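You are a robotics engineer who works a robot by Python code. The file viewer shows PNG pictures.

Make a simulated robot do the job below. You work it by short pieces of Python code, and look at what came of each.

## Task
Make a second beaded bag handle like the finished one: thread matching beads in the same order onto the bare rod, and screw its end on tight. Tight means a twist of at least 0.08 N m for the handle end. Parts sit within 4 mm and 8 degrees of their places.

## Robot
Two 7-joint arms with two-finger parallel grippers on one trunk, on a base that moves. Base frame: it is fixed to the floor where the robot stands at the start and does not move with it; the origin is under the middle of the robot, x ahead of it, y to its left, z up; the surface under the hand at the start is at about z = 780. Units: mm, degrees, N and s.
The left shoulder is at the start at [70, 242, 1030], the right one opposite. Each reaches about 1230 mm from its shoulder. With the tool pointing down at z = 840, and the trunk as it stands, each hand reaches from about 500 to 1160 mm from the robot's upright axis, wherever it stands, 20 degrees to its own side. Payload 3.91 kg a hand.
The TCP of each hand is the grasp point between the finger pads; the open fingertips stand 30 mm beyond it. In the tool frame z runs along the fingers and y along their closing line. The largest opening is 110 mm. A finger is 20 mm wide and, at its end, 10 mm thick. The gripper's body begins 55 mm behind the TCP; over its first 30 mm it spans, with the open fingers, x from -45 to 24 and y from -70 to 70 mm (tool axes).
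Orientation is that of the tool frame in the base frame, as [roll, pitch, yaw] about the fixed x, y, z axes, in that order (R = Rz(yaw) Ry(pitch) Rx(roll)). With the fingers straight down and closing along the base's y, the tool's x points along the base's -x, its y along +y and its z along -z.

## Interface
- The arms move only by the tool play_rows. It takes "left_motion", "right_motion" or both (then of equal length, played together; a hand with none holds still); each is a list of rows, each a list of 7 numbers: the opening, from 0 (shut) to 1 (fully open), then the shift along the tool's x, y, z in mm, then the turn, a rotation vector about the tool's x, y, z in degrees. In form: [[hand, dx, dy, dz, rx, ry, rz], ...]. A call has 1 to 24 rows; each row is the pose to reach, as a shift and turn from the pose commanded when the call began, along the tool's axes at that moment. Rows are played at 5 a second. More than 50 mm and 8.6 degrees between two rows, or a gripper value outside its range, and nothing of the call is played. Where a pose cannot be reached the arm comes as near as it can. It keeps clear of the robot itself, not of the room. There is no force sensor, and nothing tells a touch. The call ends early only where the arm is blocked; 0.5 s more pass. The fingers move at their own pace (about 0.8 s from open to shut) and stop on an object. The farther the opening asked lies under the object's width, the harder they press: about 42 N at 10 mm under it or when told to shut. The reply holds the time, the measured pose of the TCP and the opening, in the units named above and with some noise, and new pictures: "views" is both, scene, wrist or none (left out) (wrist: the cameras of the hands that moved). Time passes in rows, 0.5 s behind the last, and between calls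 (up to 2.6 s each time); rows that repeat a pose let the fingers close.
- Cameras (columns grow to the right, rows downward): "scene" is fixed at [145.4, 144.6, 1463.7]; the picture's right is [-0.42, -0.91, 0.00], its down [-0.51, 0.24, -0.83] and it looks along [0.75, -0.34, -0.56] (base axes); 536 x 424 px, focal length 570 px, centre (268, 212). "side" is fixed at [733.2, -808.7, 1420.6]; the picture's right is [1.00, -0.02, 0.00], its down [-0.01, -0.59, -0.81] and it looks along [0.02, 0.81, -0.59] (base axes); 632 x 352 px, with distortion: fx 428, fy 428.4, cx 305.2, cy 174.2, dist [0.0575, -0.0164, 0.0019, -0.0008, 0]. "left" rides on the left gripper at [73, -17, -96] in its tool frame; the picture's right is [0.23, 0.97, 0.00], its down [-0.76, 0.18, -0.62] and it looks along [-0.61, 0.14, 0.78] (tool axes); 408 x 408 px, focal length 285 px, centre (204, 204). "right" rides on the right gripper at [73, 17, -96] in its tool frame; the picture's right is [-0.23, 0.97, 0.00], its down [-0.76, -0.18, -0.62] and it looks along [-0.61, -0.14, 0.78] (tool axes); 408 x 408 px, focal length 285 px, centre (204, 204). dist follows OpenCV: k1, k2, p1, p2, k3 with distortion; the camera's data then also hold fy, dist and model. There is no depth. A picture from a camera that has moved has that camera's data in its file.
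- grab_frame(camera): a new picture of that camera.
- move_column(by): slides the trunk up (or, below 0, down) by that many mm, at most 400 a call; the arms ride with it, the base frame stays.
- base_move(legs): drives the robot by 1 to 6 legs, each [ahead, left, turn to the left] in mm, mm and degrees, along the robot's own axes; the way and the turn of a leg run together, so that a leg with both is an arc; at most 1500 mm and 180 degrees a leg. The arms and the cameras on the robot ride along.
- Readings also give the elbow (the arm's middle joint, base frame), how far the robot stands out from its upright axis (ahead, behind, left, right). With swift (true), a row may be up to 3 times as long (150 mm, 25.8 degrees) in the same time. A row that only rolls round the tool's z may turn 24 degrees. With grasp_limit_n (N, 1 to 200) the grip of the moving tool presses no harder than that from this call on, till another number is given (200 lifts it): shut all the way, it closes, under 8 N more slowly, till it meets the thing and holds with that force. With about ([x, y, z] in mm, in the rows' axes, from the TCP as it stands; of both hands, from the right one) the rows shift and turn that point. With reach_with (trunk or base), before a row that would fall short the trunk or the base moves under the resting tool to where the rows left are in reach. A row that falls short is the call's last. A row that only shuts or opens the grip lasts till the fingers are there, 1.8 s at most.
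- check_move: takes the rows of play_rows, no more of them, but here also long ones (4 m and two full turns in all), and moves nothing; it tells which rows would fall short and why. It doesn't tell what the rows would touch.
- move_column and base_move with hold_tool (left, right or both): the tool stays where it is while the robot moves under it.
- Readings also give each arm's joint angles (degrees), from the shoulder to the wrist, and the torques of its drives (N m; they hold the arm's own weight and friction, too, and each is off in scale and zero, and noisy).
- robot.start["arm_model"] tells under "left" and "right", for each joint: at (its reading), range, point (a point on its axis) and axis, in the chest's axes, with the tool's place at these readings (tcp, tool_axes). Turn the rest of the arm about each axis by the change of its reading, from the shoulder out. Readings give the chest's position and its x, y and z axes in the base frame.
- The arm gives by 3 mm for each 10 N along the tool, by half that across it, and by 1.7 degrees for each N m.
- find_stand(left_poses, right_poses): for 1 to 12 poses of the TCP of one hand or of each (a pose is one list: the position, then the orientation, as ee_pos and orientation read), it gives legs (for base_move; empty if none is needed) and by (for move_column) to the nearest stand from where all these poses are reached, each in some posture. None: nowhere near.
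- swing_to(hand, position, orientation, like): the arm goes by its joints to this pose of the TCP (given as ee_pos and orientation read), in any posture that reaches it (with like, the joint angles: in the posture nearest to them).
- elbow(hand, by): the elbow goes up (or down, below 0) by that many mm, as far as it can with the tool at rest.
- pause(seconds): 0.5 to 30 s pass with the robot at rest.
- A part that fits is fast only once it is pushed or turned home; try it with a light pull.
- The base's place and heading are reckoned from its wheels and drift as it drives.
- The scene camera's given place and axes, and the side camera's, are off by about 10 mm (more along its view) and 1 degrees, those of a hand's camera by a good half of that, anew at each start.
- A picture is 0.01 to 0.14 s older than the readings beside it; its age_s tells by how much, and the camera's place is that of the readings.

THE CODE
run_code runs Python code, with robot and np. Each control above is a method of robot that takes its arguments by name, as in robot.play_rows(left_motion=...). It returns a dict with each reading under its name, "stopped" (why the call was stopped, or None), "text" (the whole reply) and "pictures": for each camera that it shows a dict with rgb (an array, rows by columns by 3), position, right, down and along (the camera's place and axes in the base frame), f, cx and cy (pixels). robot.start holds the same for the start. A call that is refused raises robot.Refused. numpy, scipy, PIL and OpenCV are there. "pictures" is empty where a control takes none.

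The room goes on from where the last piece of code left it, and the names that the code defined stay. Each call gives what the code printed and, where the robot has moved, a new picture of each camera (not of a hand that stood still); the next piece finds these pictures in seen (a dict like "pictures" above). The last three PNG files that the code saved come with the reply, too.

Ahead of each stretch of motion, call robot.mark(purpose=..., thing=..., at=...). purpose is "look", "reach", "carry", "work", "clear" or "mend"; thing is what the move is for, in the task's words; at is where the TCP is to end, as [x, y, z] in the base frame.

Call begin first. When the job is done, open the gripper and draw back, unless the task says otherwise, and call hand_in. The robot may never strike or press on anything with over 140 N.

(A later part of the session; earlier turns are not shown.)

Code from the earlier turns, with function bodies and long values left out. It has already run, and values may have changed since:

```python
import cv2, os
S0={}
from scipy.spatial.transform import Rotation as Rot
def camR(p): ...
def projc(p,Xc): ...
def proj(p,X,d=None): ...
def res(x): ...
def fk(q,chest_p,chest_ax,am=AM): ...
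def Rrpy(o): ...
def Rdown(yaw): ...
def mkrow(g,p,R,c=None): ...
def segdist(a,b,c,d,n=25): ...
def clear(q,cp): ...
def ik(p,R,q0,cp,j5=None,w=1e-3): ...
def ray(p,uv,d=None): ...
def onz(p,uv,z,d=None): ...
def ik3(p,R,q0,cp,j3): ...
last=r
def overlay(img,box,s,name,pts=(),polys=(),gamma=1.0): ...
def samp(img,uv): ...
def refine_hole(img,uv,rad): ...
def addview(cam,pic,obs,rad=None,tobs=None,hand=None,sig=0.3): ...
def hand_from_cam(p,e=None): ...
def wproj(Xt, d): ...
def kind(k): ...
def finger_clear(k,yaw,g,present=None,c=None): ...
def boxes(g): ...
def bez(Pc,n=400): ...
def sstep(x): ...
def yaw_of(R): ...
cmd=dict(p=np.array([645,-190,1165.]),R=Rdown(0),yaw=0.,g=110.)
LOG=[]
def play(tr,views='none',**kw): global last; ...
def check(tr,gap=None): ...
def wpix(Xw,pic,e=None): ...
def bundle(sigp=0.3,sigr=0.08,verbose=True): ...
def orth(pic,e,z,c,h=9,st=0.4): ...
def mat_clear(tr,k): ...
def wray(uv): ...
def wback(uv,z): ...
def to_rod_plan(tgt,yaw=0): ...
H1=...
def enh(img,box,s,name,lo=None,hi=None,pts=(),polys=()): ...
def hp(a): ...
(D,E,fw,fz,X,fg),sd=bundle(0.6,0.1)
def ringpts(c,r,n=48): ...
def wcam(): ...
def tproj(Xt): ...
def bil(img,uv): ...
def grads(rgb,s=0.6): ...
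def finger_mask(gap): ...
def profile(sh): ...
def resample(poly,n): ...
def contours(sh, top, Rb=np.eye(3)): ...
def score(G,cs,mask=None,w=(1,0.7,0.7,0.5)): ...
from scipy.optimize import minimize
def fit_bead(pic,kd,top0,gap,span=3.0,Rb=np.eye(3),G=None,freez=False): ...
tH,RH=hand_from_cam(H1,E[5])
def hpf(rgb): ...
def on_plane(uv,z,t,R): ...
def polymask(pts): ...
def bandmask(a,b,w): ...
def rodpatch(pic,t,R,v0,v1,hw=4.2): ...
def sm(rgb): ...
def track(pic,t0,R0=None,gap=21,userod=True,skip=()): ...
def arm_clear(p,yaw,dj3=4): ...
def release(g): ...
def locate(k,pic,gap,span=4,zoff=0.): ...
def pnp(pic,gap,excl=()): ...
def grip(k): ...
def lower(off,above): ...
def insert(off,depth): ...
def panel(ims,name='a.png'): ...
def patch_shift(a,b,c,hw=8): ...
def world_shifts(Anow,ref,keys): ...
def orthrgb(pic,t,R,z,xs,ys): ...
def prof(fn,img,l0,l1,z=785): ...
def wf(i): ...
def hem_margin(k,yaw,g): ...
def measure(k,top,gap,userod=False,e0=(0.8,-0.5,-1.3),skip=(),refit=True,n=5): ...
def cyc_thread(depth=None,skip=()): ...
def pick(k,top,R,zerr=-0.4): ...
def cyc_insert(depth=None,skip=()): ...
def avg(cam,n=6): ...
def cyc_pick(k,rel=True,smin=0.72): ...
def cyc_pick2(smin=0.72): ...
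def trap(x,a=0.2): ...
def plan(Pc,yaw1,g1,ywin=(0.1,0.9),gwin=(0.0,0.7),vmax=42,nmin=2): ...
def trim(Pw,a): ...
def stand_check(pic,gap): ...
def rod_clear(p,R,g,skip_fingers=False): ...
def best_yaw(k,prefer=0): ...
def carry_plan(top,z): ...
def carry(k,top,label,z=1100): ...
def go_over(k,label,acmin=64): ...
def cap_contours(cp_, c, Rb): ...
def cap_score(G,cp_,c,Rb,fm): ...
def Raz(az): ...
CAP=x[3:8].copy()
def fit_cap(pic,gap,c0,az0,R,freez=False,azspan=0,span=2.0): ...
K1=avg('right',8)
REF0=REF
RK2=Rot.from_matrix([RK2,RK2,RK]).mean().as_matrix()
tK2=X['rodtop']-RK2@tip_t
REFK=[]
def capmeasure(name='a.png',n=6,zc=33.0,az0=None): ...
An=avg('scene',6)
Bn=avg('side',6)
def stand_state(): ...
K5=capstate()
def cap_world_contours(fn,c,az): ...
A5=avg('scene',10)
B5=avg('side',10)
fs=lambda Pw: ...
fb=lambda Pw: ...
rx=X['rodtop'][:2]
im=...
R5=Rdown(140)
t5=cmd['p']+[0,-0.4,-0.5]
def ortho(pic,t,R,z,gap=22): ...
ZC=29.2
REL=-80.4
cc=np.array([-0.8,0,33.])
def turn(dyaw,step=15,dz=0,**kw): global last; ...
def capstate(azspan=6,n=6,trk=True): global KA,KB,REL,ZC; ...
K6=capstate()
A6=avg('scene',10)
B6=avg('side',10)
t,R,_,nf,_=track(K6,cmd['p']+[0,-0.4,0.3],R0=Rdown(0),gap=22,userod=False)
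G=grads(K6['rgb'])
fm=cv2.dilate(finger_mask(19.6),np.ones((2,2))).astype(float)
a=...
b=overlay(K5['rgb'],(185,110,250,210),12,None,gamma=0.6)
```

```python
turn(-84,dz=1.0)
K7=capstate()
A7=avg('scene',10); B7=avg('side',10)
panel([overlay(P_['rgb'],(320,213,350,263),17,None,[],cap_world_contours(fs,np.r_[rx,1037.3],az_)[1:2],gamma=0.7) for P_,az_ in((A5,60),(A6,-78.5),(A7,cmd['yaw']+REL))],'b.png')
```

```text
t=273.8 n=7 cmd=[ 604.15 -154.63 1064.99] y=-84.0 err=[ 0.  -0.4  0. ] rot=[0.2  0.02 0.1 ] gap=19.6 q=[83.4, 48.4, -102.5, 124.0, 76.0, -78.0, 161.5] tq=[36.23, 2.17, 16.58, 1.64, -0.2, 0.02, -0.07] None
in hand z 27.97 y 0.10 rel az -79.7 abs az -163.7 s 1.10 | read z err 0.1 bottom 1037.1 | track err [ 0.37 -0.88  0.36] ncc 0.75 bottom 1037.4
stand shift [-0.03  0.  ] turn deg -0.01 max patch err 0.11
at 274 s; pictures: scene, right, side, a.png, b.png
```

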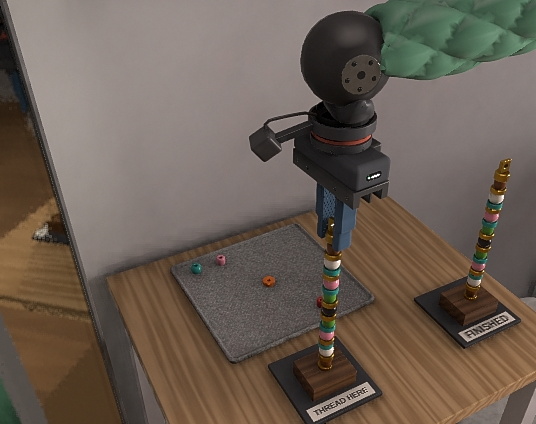

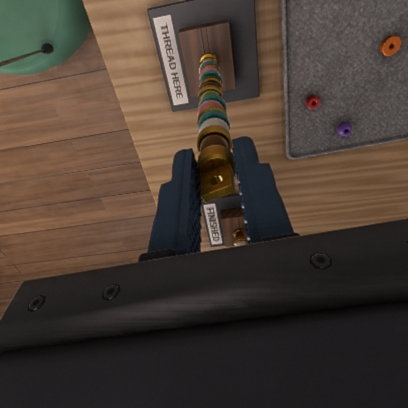

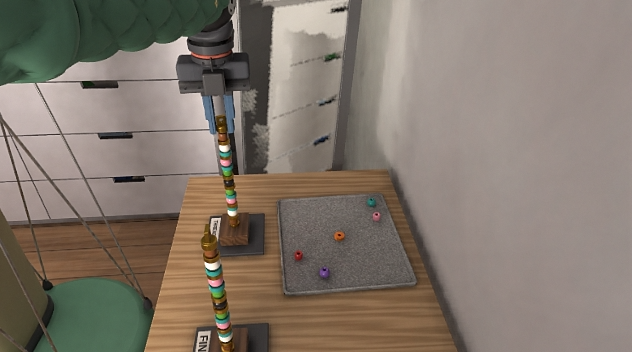

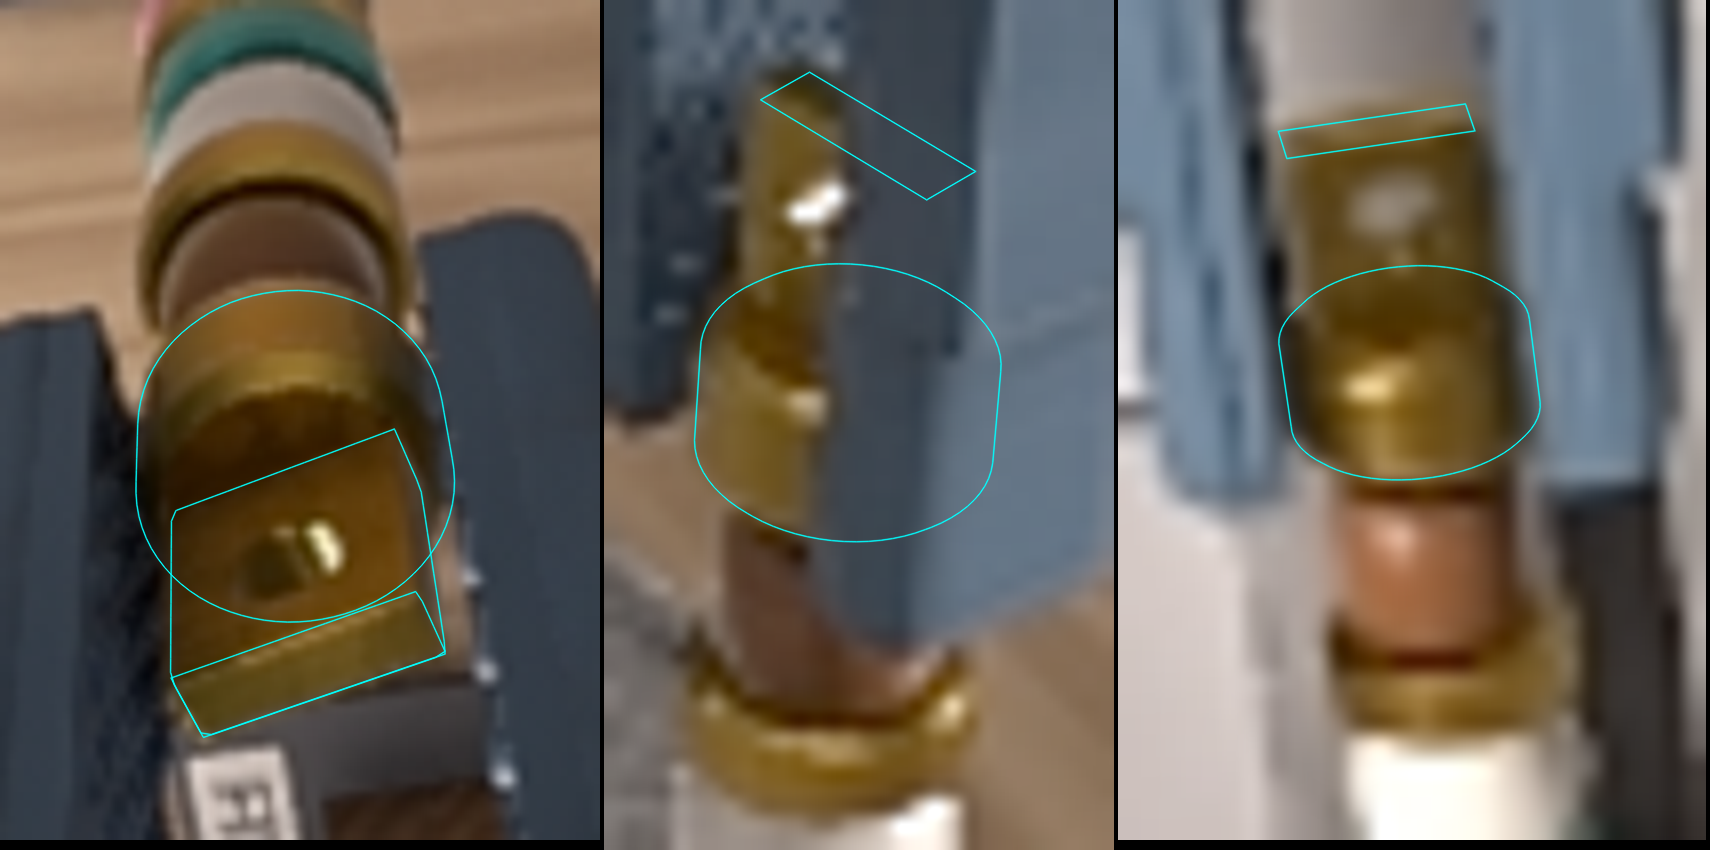

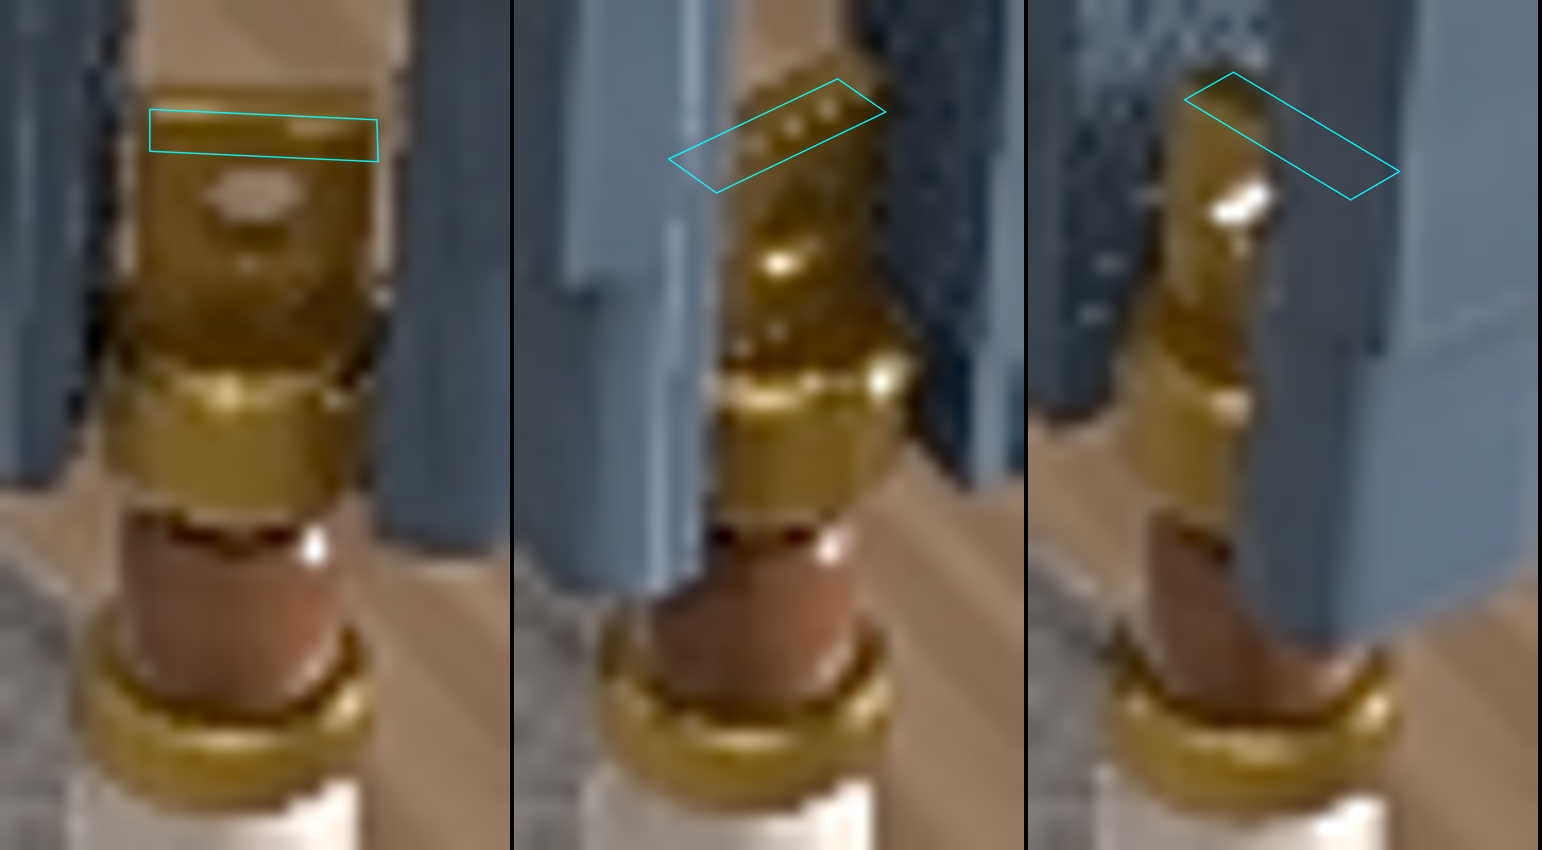

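```python
robot.mark(purpose="work",thing="handle end: light pull to see if the thread has caught",at=[float(v) for v in cmd['p']+[0,0,3]])
play([(0,cmd['p']+[0,0,1.5],cmd['yaw']),(0,cmd['p']+[0,0,3],cmd['yaw'])],views='wrist'); print(last['right_joint torques'])
K8=capstate(); A8=avg('scene',10); B8=avg('side',10)
for nm,Pw in[('cap',[*rx,1050]),('beads',[*rx,1005]),('low',[*rx,850])]:
    print(nm,patch_shift(B7['rgb'],B8['rgb'],fb(Pw)[0],4)[0].round(2),patch_shift(A7['rgb'],A8['rgb'],fs(Pw)[0]-([4,0] if nm=='cap' else 0),4)[0].round(2))
print('hand',patch_shift(B7['rgb'],B8['rgb'],(213,75),14)[0].round(2),'wrist: cap',patch_shift(K7['rgb'],K8['rgb'],(216,185),9)[0].round(2),'stack',patch_shift(K7['rgb'],K8['rgb'],(214,124),9)[0].round(2))
```

```text
t=274.7 n=2 cmd=[ 604.15 -154.63 1067.99] y=-84.0 err=[ 1.  -1.7  1.4] rot=[0.08 0.21 0.3 ] gap=19.6 q=[83.6, 48.6, -102.4, 124.1, 76.3, -78.2, 161.3] stopped=None
[39.1, 1.2, 18.85, 1.64, -0.13, 0.14, -0.08]
in hand z 27.81 y 0.10 rel az -78.3 abs az -162.3 s 1.12 | read z err 0.8 bottom 1040.9 | track err [ 0.84 -1.51 -0.1 ] ncc 0.76 bottom 1040.1
stand shift [-0.03  0.01] turn deg -0.0 max patch err 0.1
cap [-0.14 -0.97] [ 0.59 -1.73]
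beads [-0.24 -0.93] [ 0.59 -1.7 ]
low [-0.12 -0.81] [ 0.7  -1.47]
hand [-0.06 -1.33] wrist: cap [-0.01  0.01] stack [-0.06 -0.11]
at 275 s; pictures: scene, side, a.png
```

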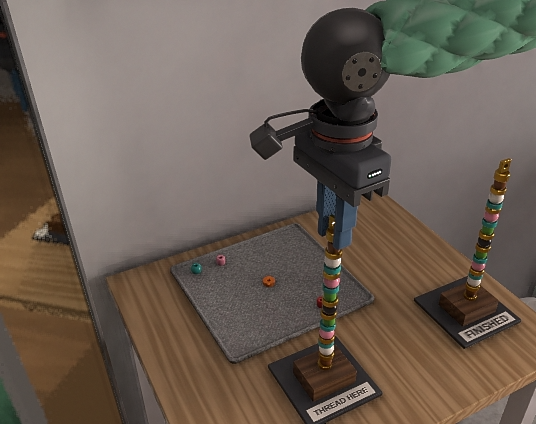

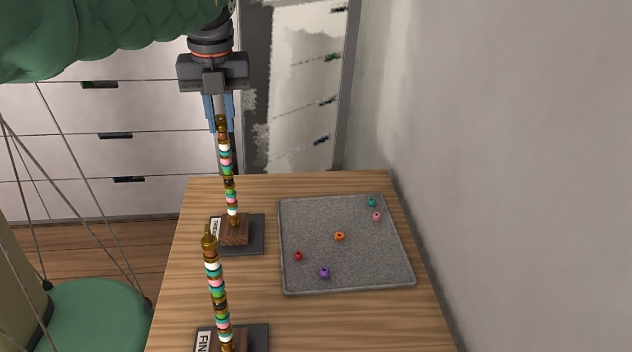

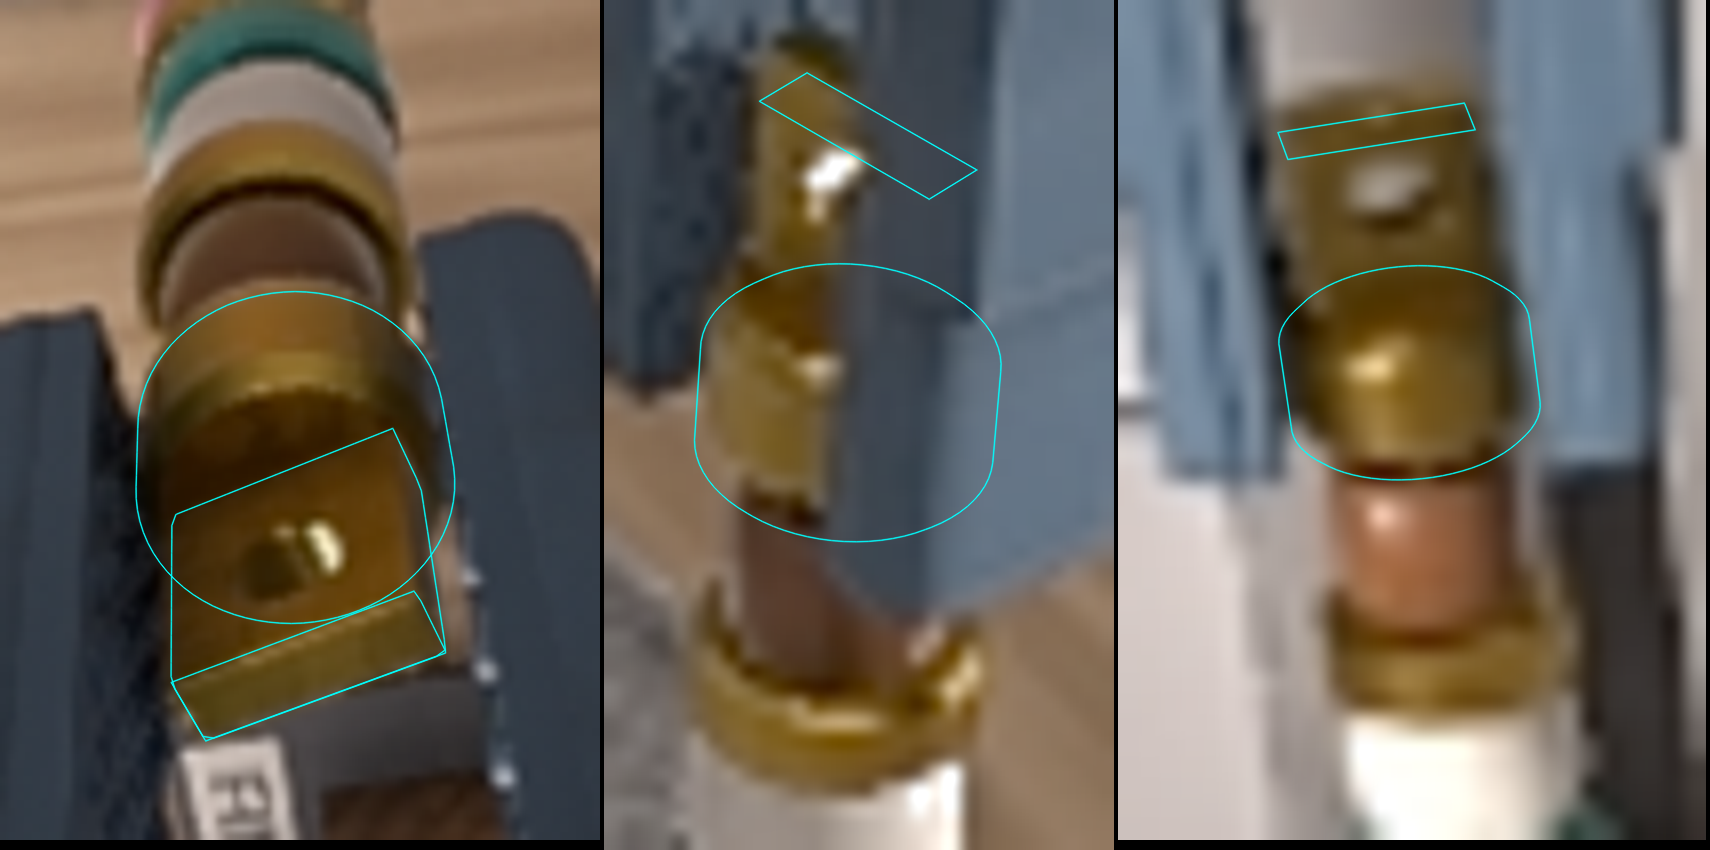

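```python
panel([overlay(P_['rgb'],(308,340,344,385),13,None,gamma=0.6) for P_ in(S0['scene'],A7,A8)]+[overlay(A8['rgb'],(454,270,490,315),13,None,gamma=0.6)],'a.png')
panel([overlay(P_['rgb'],(185,20,240,100),8,None,gamma=0.6) for P_ in(H1,K5,K6,K8)],'b.png')
```

```text
at 275 s; pictures: a.png, b.png
```

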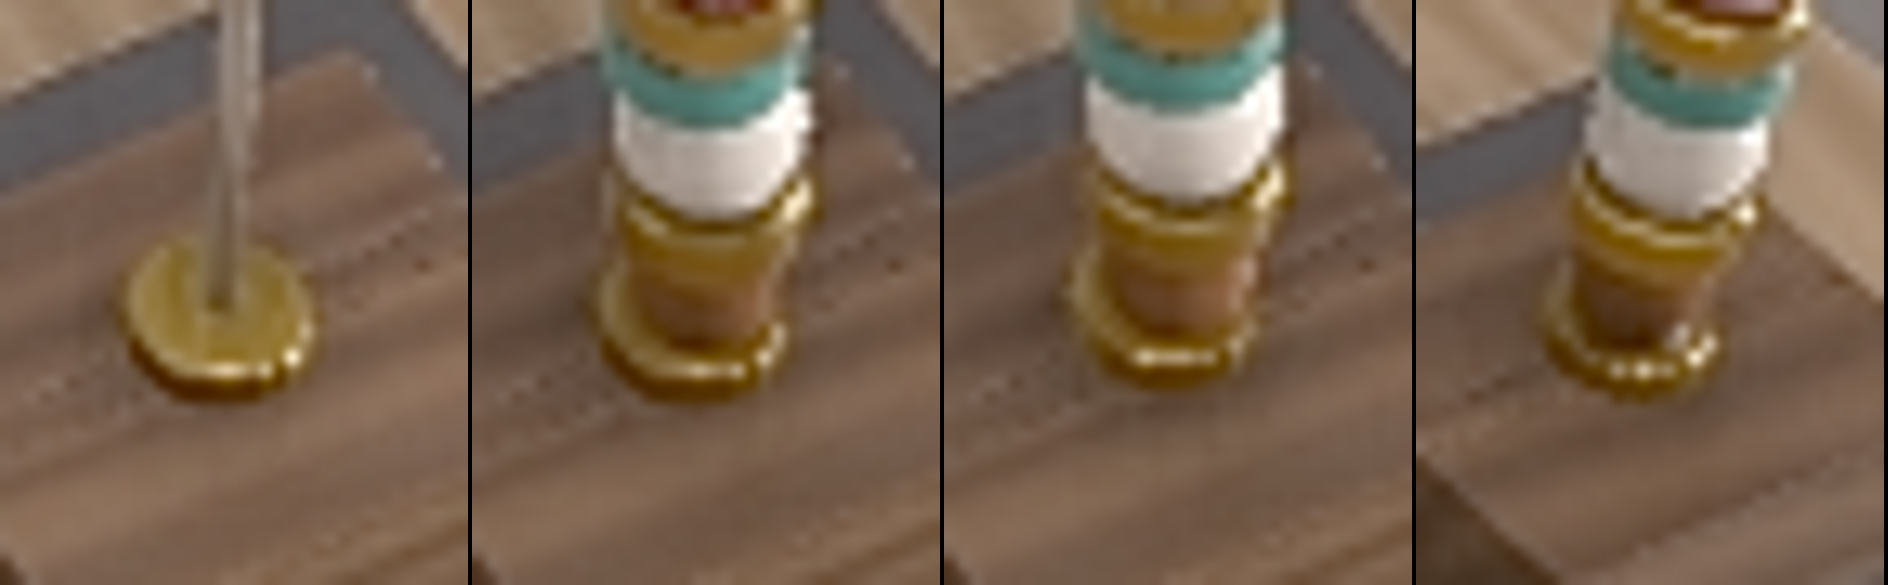

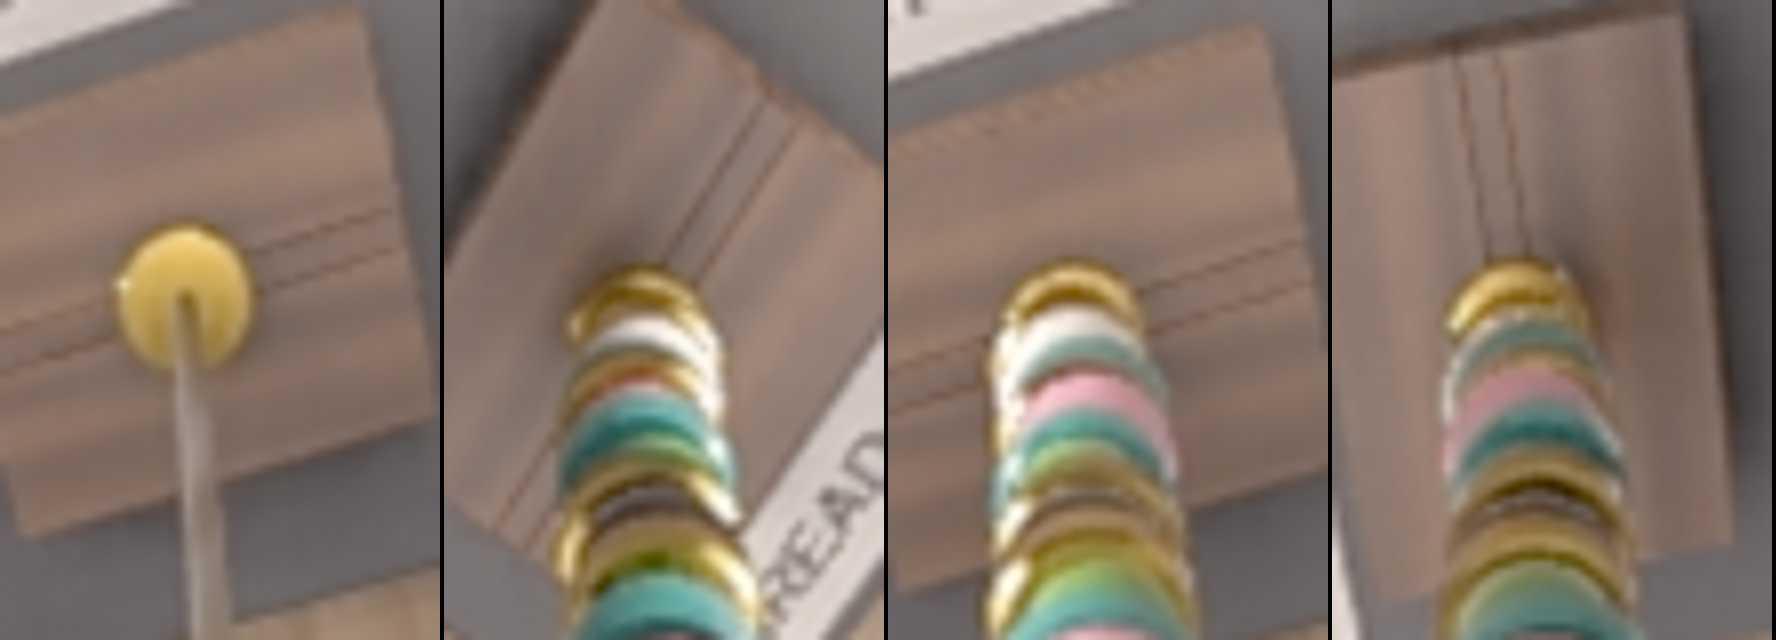

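```python
robot.mark(purpose="work",thing="handle end: seat the rod again and take a new grip for screwing",at=[603.5,-155.4,1065.3])
play([(0,np.r_[cmd['p'][:2],1066.5],cmd['yaw']),(0,np.r_[cmd['p'][:2],1065.1],cmd['yaw'])],views='none')
play([(32,cmd['p'],cmd['yaw'])],views='wrist')
A9=avg('scene',12); B9=avg('side',12); K9=avg('right',6)
for nm,Pw in[('beads',[*rx,1005]),('low',[*rx,850]),('foot',[*rx,822])]:
    print(nm,patch_shift(B5['rgb'],B9['rgb'],fb(Pw)[0],4)[0].round(2),patch_shift(A5['rgb'],A9['rgb'],fs(Pw)[0],4)[0].round(2))
az=cmd['yaw']+REL
panel([overlay(K9['rgb'],(180,110,255,215),8,None,gamma=0.8),overlay(A9['rgb'],(320,213,350,263),17,None,[],cap_world_contours(fs,np.r_[rx,1037.3],az)[:2],gamma=0.7),overlay(B9['rgb'],(208,110,236,150),21,None,[],cap_world_contours(fb,np.r_[rx,1037.3],az)[:2],gamma=0.8)])
```

```text
t=276.2 n=2 cmd=[ 604.15 -154.63 1065.1 ] y=-84.0 err=[-0.3  0.1  0.4] rot=[0.08 0.21 0.3 ] gap=19.6 q=[83.4, 48.4, -102.4, 124.1, 76.0, -78.1, 161.5] stopped=None
t=276.8 n=1 cmd=[ 604.15 -154.63 1065.1 ] y=-84.0 err=[-0.2  1.1 -0.6] rot=[0.07 0.31 0.3 ] gap=32.7 q=[83.4, 48.3, -102.4, 124.0, 76.0, -78.1, 161.4] stopped=None
beads [-0.18  0.1 ] [0.04 0.96]
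low [-0.03  0.15] [0.18 0.38]
foot [-0.08  0.35] [-0.04  0.36]
at 277 s; pictures: scene, right, side, a.png
```

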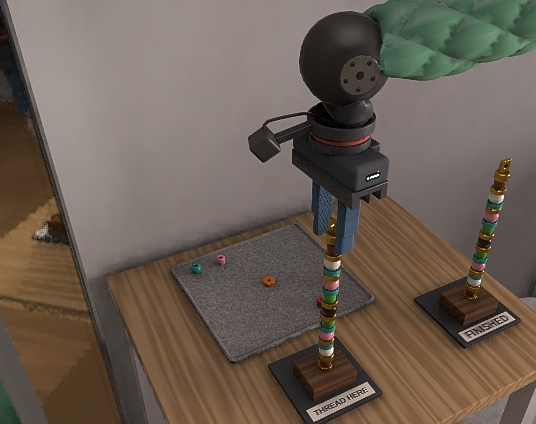

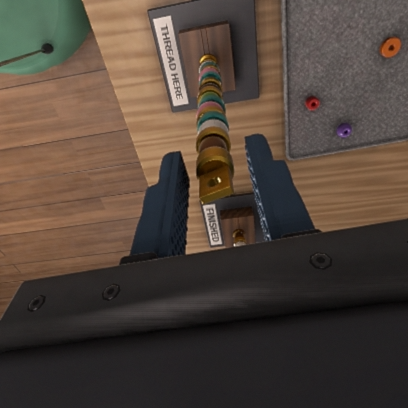

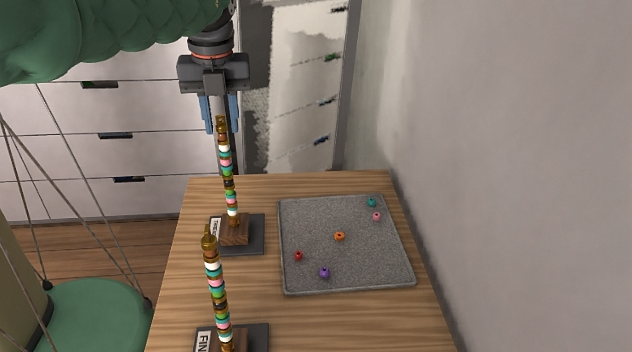

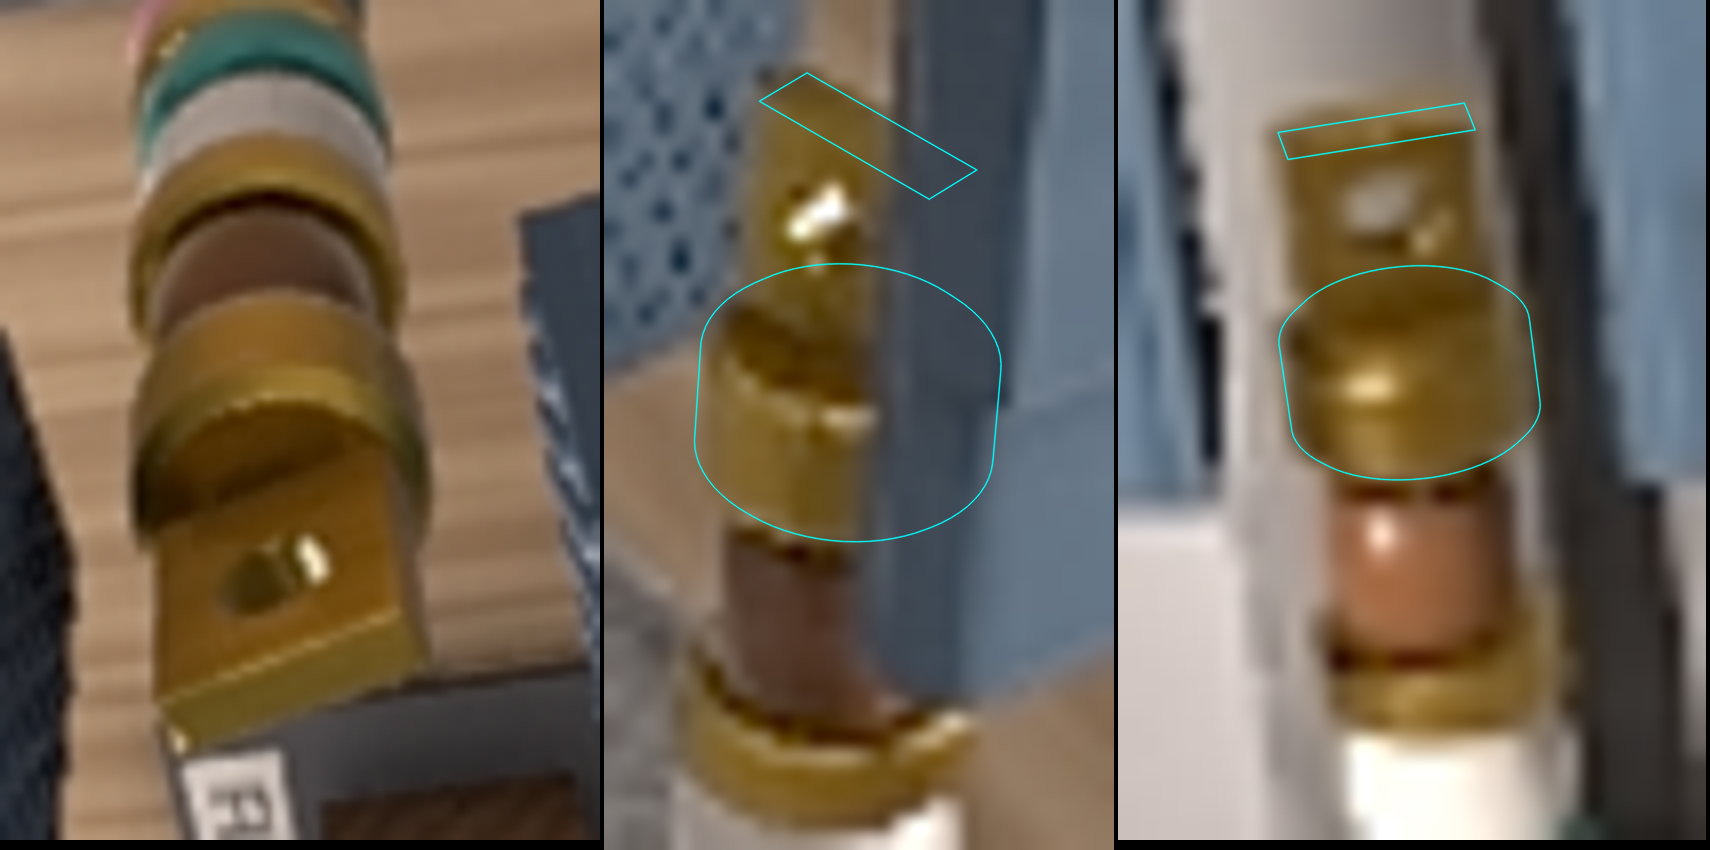

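```python
def roll(y1,step=22,shift=(0,0,0),views='none',**kw):
    global last
    dyaw=y1-cmd['yaw']; n=min(23,int(np.ceil(abs(dyaw)/step*1.18))); f=trap(np.arange(1,n+1)/n,0.13) if n>3 else np.arange(1,n+1)/n
    s_=[float(v) for v in cmd['R'].T@np.array(shift,float)]
    rows=([[cmd['g']/110,*s_,0,0,float(-dyaw*f[0]/2)]] if np.any(shift) else [])+[[cmd['g']/110,*s_,0,0,float(-dyaw*fi)] for fi in f]
    r=robot.play_rows(right_motion=rows,views=views,**kw); last=r
    cmd.update(yaw=float(y1),R=Rdown(y1),p=cmd['p']+shift); LOG.append((dict(cmd),{k:v for k,v in r.items() if k!='pictures'}))
    print(f"t={r['time']} n={n} cmd={cmd['p'].round(2)} y={y1} err={(np.array(r['right_ee_pos'])-cmd['p']).round(1)} rot={np.degrees(Rot.from_matrix(Rrpy(r['right_orientation'])@cmd['R'].T).as_rotvec()).round(2)} gap={r['right_finger_gap']} q={r['right_joint angles']} tq={r['right_joint torques']} {r['stopped']}")
    if r['stopped'] or 'short' in r['text']: print(r['text']); raise RuntimeError('stopped')
robot.mark(purpose="work",thing="handle end: screw it on",at=[603.7,-155.5,1065.])
roll(80,shift=np.array([603.7,-155.5,1065.6])-cmd['p']) if False else None
try:
    roll(236,shift=np.array([603.7,-155.5,1065.6])-cmd['p'],views='wrist')
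except robot.Refused as ex: print('refused',ex)
K10=avg('right',5)
panel([overlay(K10['rgb'],(170,110,265,215),8,None,gamma=0.8)])
```

```text
t=281.0 n=18 cmd=[ 603.7 -155.5 1065.6] y=236 err=[ 1.1 -2.2 -0.4] rot=[ 0.11  0.17 -0.1 ] gap=32.7 q=[98.7, 44.2, -121.0, 123.9, 80.6, -65.8, -155.8] tq=[39.45, -2.54, 17.19, -0.13, -0.13, 0.21, -0.02] None
at 281 s; pictures: scene, right, side, a.png
```

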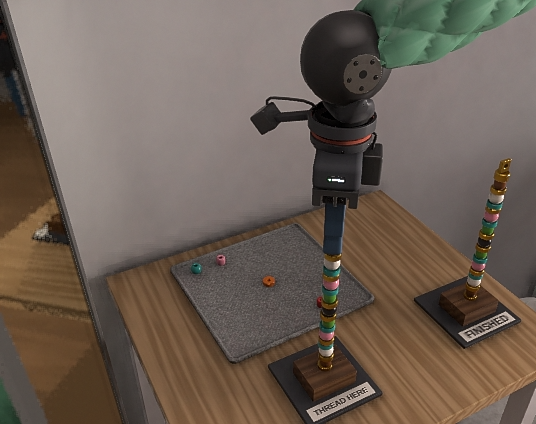

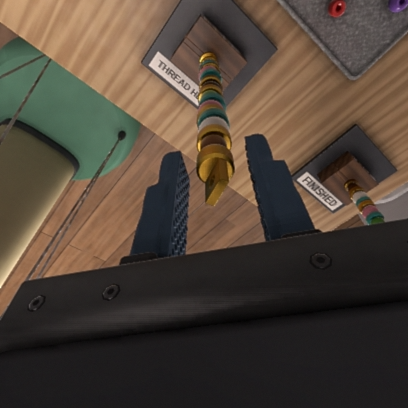

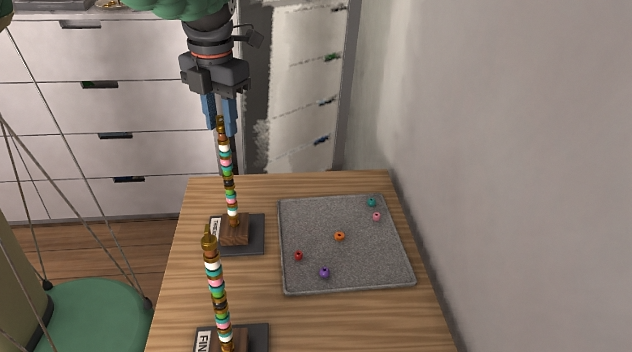

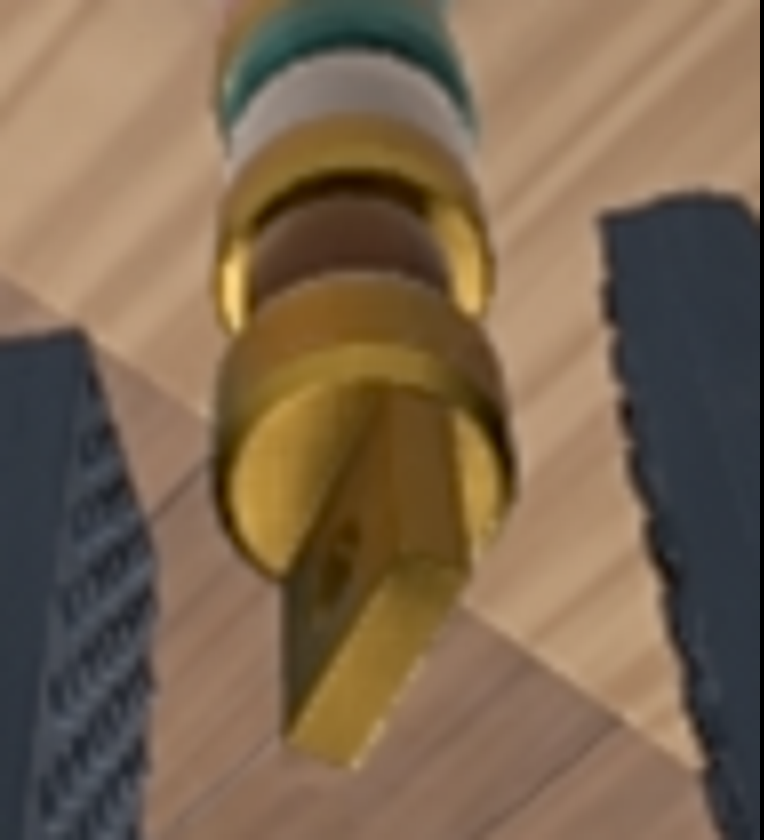

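```python
play([(0,cmd['p'],cmd['yaw'])],grasp_limit_n=8)
roll(140,step=18,shift=np.array([0,0,-0.8]),views='wrist')
REL=-162.3-236+360; ZC=28.0
K11=capstate(azspan=12,trk=False); A11=avg('scene',12)
panel([overlay(P_['rgb'],(320,213,350,263),17,None,[],cap_world_contours(fs,np.r_[rx,1037.3],az_)[1:2],gamma=0.7) for P_,az_ in((A5,60),(A9,-162),(A11,cmd['yaw']+REL))],'b.png')
for nm,Pw in[('beads',[*rx,1005]),('low',[*rx,850]),('foot',[*rx,822])]: print(nm,patch_shift(A9['rgb'],A11['rgb'],fs(Pw)[0],4)[0].round(2))
```

```text
t=282.4 n=1 cmd=[ 603.7 -155.5 1065.6] y=236.0 err=[ 1.3 -1.8 -0.5] rot=[ 0.06  0.08 -0.1 ] gap=19.4 q=[98.7, 44.1, -120.9, 123.9, 80.5, -65.9, -155.6] stopped=None
t=284.5 n=7 cmd=[ 603.7 -155.5 1064.8] y=140 err=[-0.9 -0.7  0.3] rot=[ 0. -0.  0.] gap=19.2 q=[94.5, 45.6, -116.3, 124.0, 78.7, -69.2, -60.1] tq=[40.55, -1.13, 18.61, -0.12, -0.2, 0.16, 0.02] None
in hand z 27.80 y 0.08 rel az -35.1 abs az 104.9 s 1.22 | read z err 0.1 bottom 1037.1
stand shift [-0.02  0.  ] turn deg 0.0 max patch err 0.13
beads [ 0.1  -0.35]
low [ 0.22 -0.17]
foot [ 0.31 -0.16]
at 285 s; pictures: scene, right, side, a.png, b.png
```

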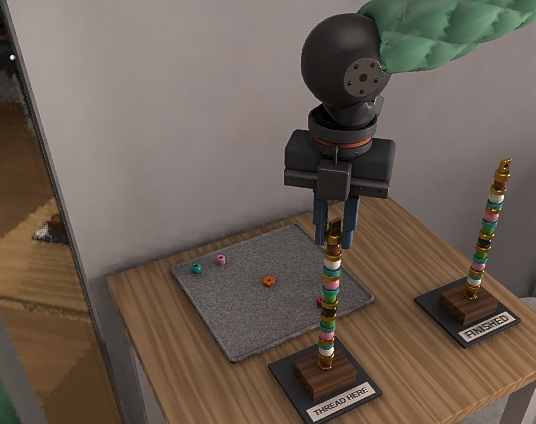

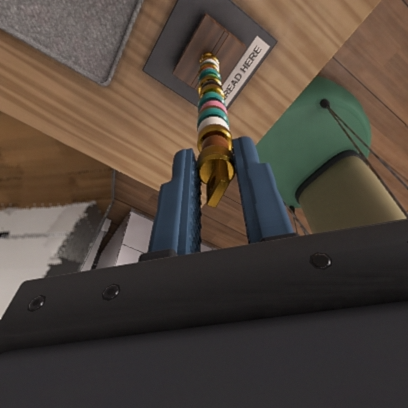

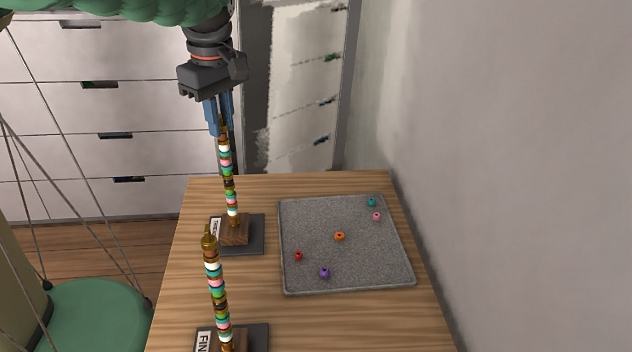

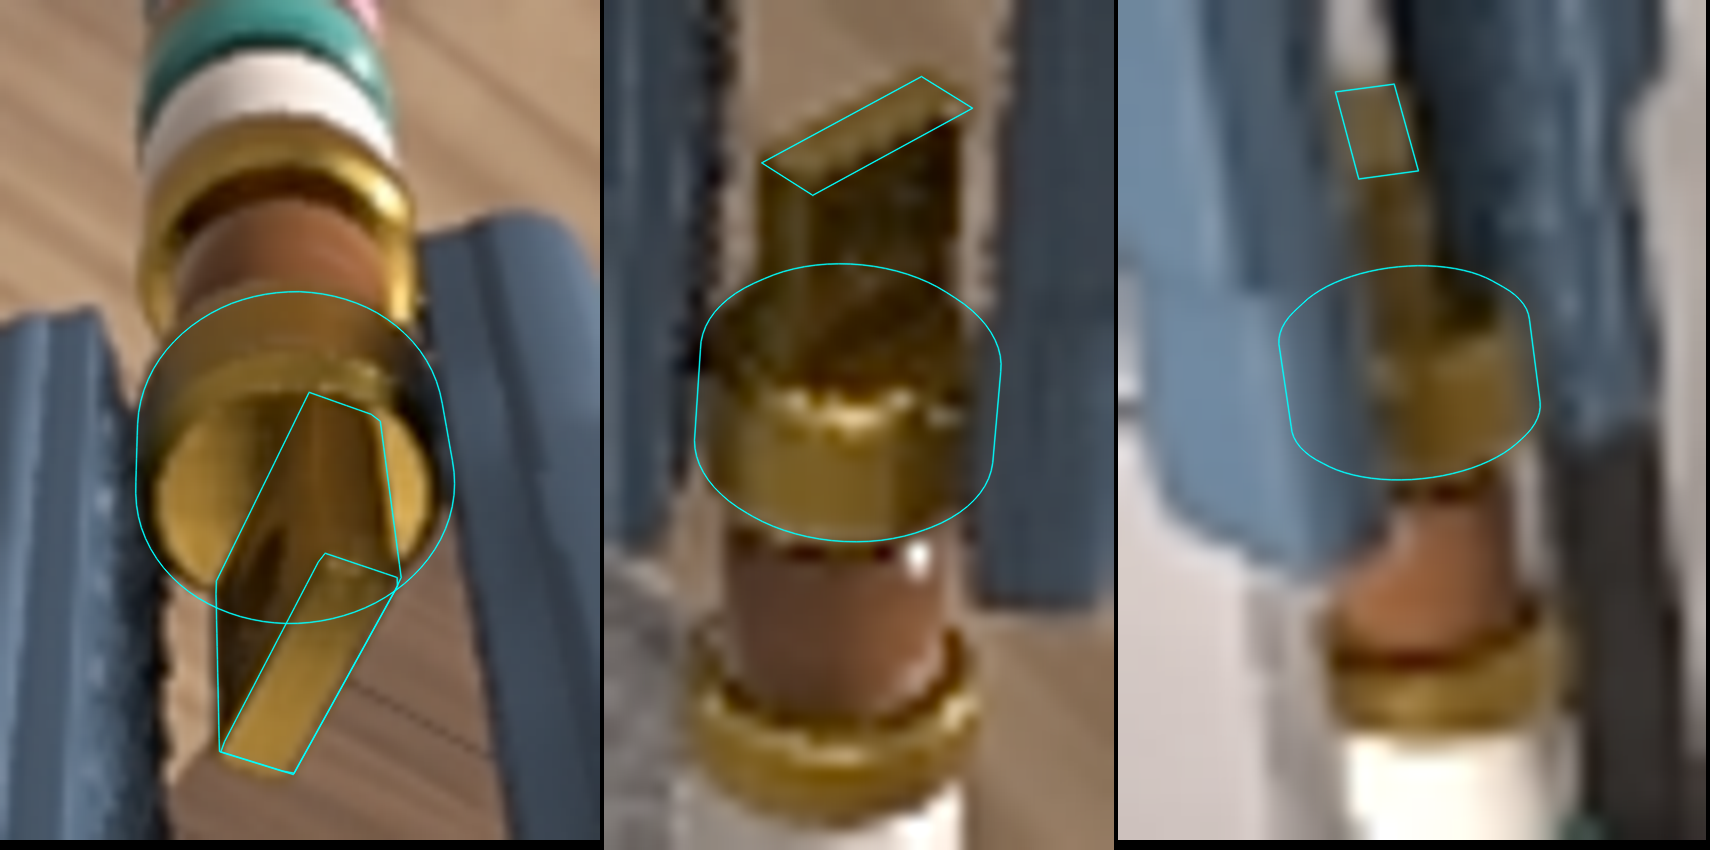

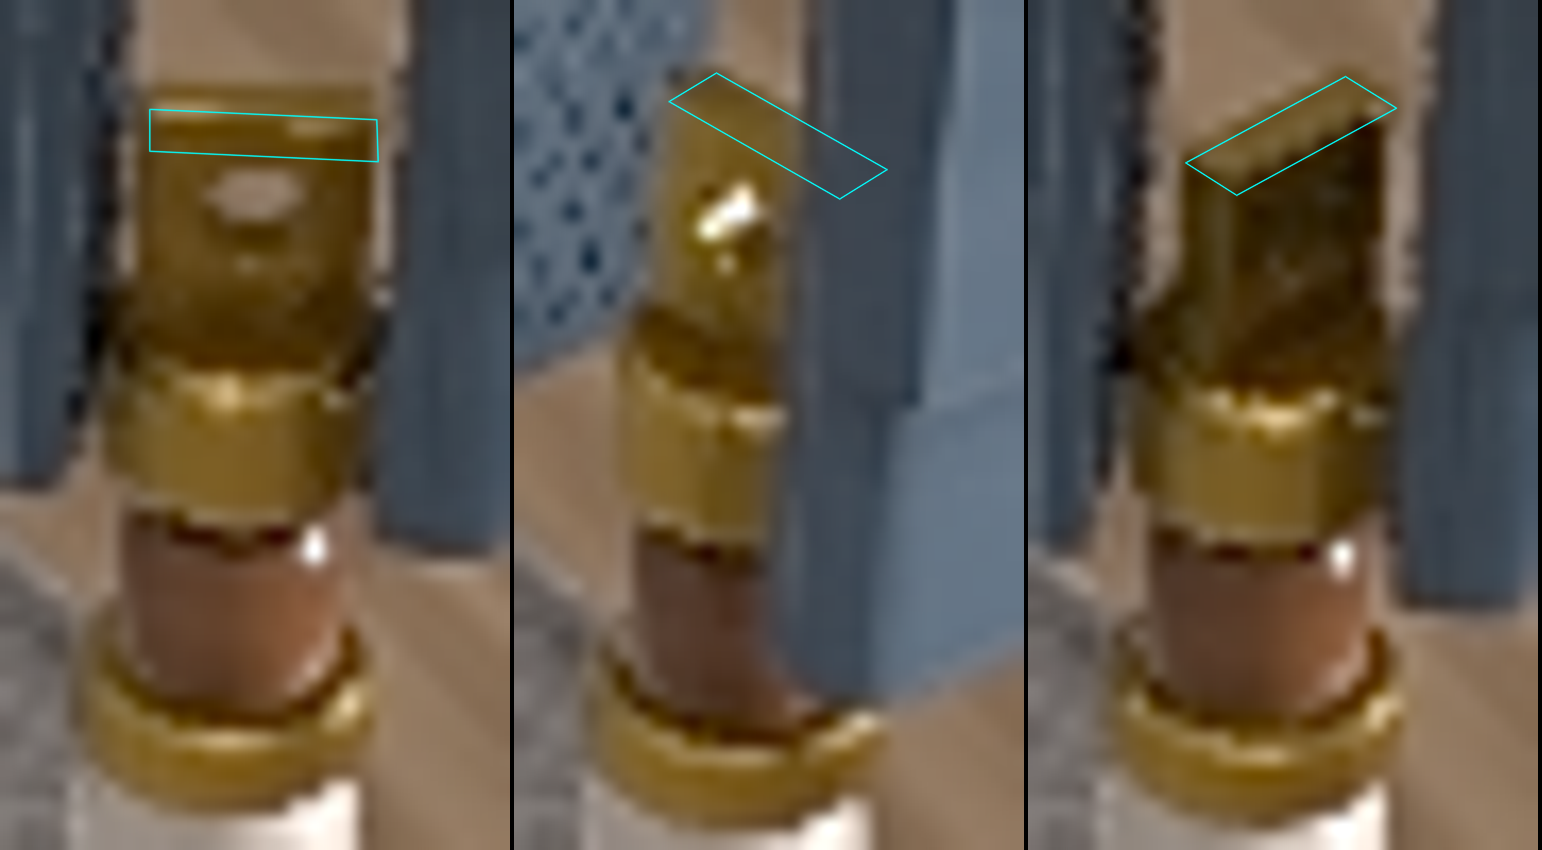

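```python
def relgap(Pa,Pb):
    a=patch_shift(Pa['rgb'],Pb['rgb'],(334.2,240.5),4)[0]; b=patch_shift(Pa['rgb'],Pb['rgb'],(333.3,258),5)[0]
    print('cap',a.round(2),'disc',b.round(2),'sunk mm',round((a-b)[1]/0.66,2))
relgap(A5,A11)
roll(-84,step=22,shift=np.array([0,0,-0.7]),views='wrist')
K12=capstate(azspan=12,trk=False); B12=avg('side',12)
def relgap_side(Pa,Pb):
    a=patch_shift(Pa['rgb'],Pb['rgb'],(221.5,129.5),3)[0]; b=patch_shift(Pa['rgb'],Pb['rgb'],(223.5,143),4)[0]
    print('cap',a.round(2),'disc',b.round(2),'sunk mm',round((a-b)[1]/0.5,2))
relgap_side(B7,B12)
```

```text
cap [-0.09  1.18] disc [0.07 0.65] sunk mm 0.81
t=287.8 n=13 cmd=[ 603.7 -155.5 1064.1] y=-84 err=[0.6 0.1 0.4] rot=[ 0.02 -0.2   0.1 ] gap=19.2 q=[83.0, 48.5, -102.4, 124.1, 75.4, -78.1, 161.6] tq=[38.71, 1.89, 19.23, 1.58, -0.23, 0.19, -0.05] None
in hand z 27.38 y -0.08 rel az -35.0 abs az -119.0 s 1.13 | read z err 0.4 bottom 1037.1
stand shift [-0.02 -0.01] turn deg 0.0 max patch err 0.19
cap [-0.45 -0.7 ] disc [-0.48 -0.93] sunk mm 0.46
at 288 s; pictures: scene, right, side, a.png
```

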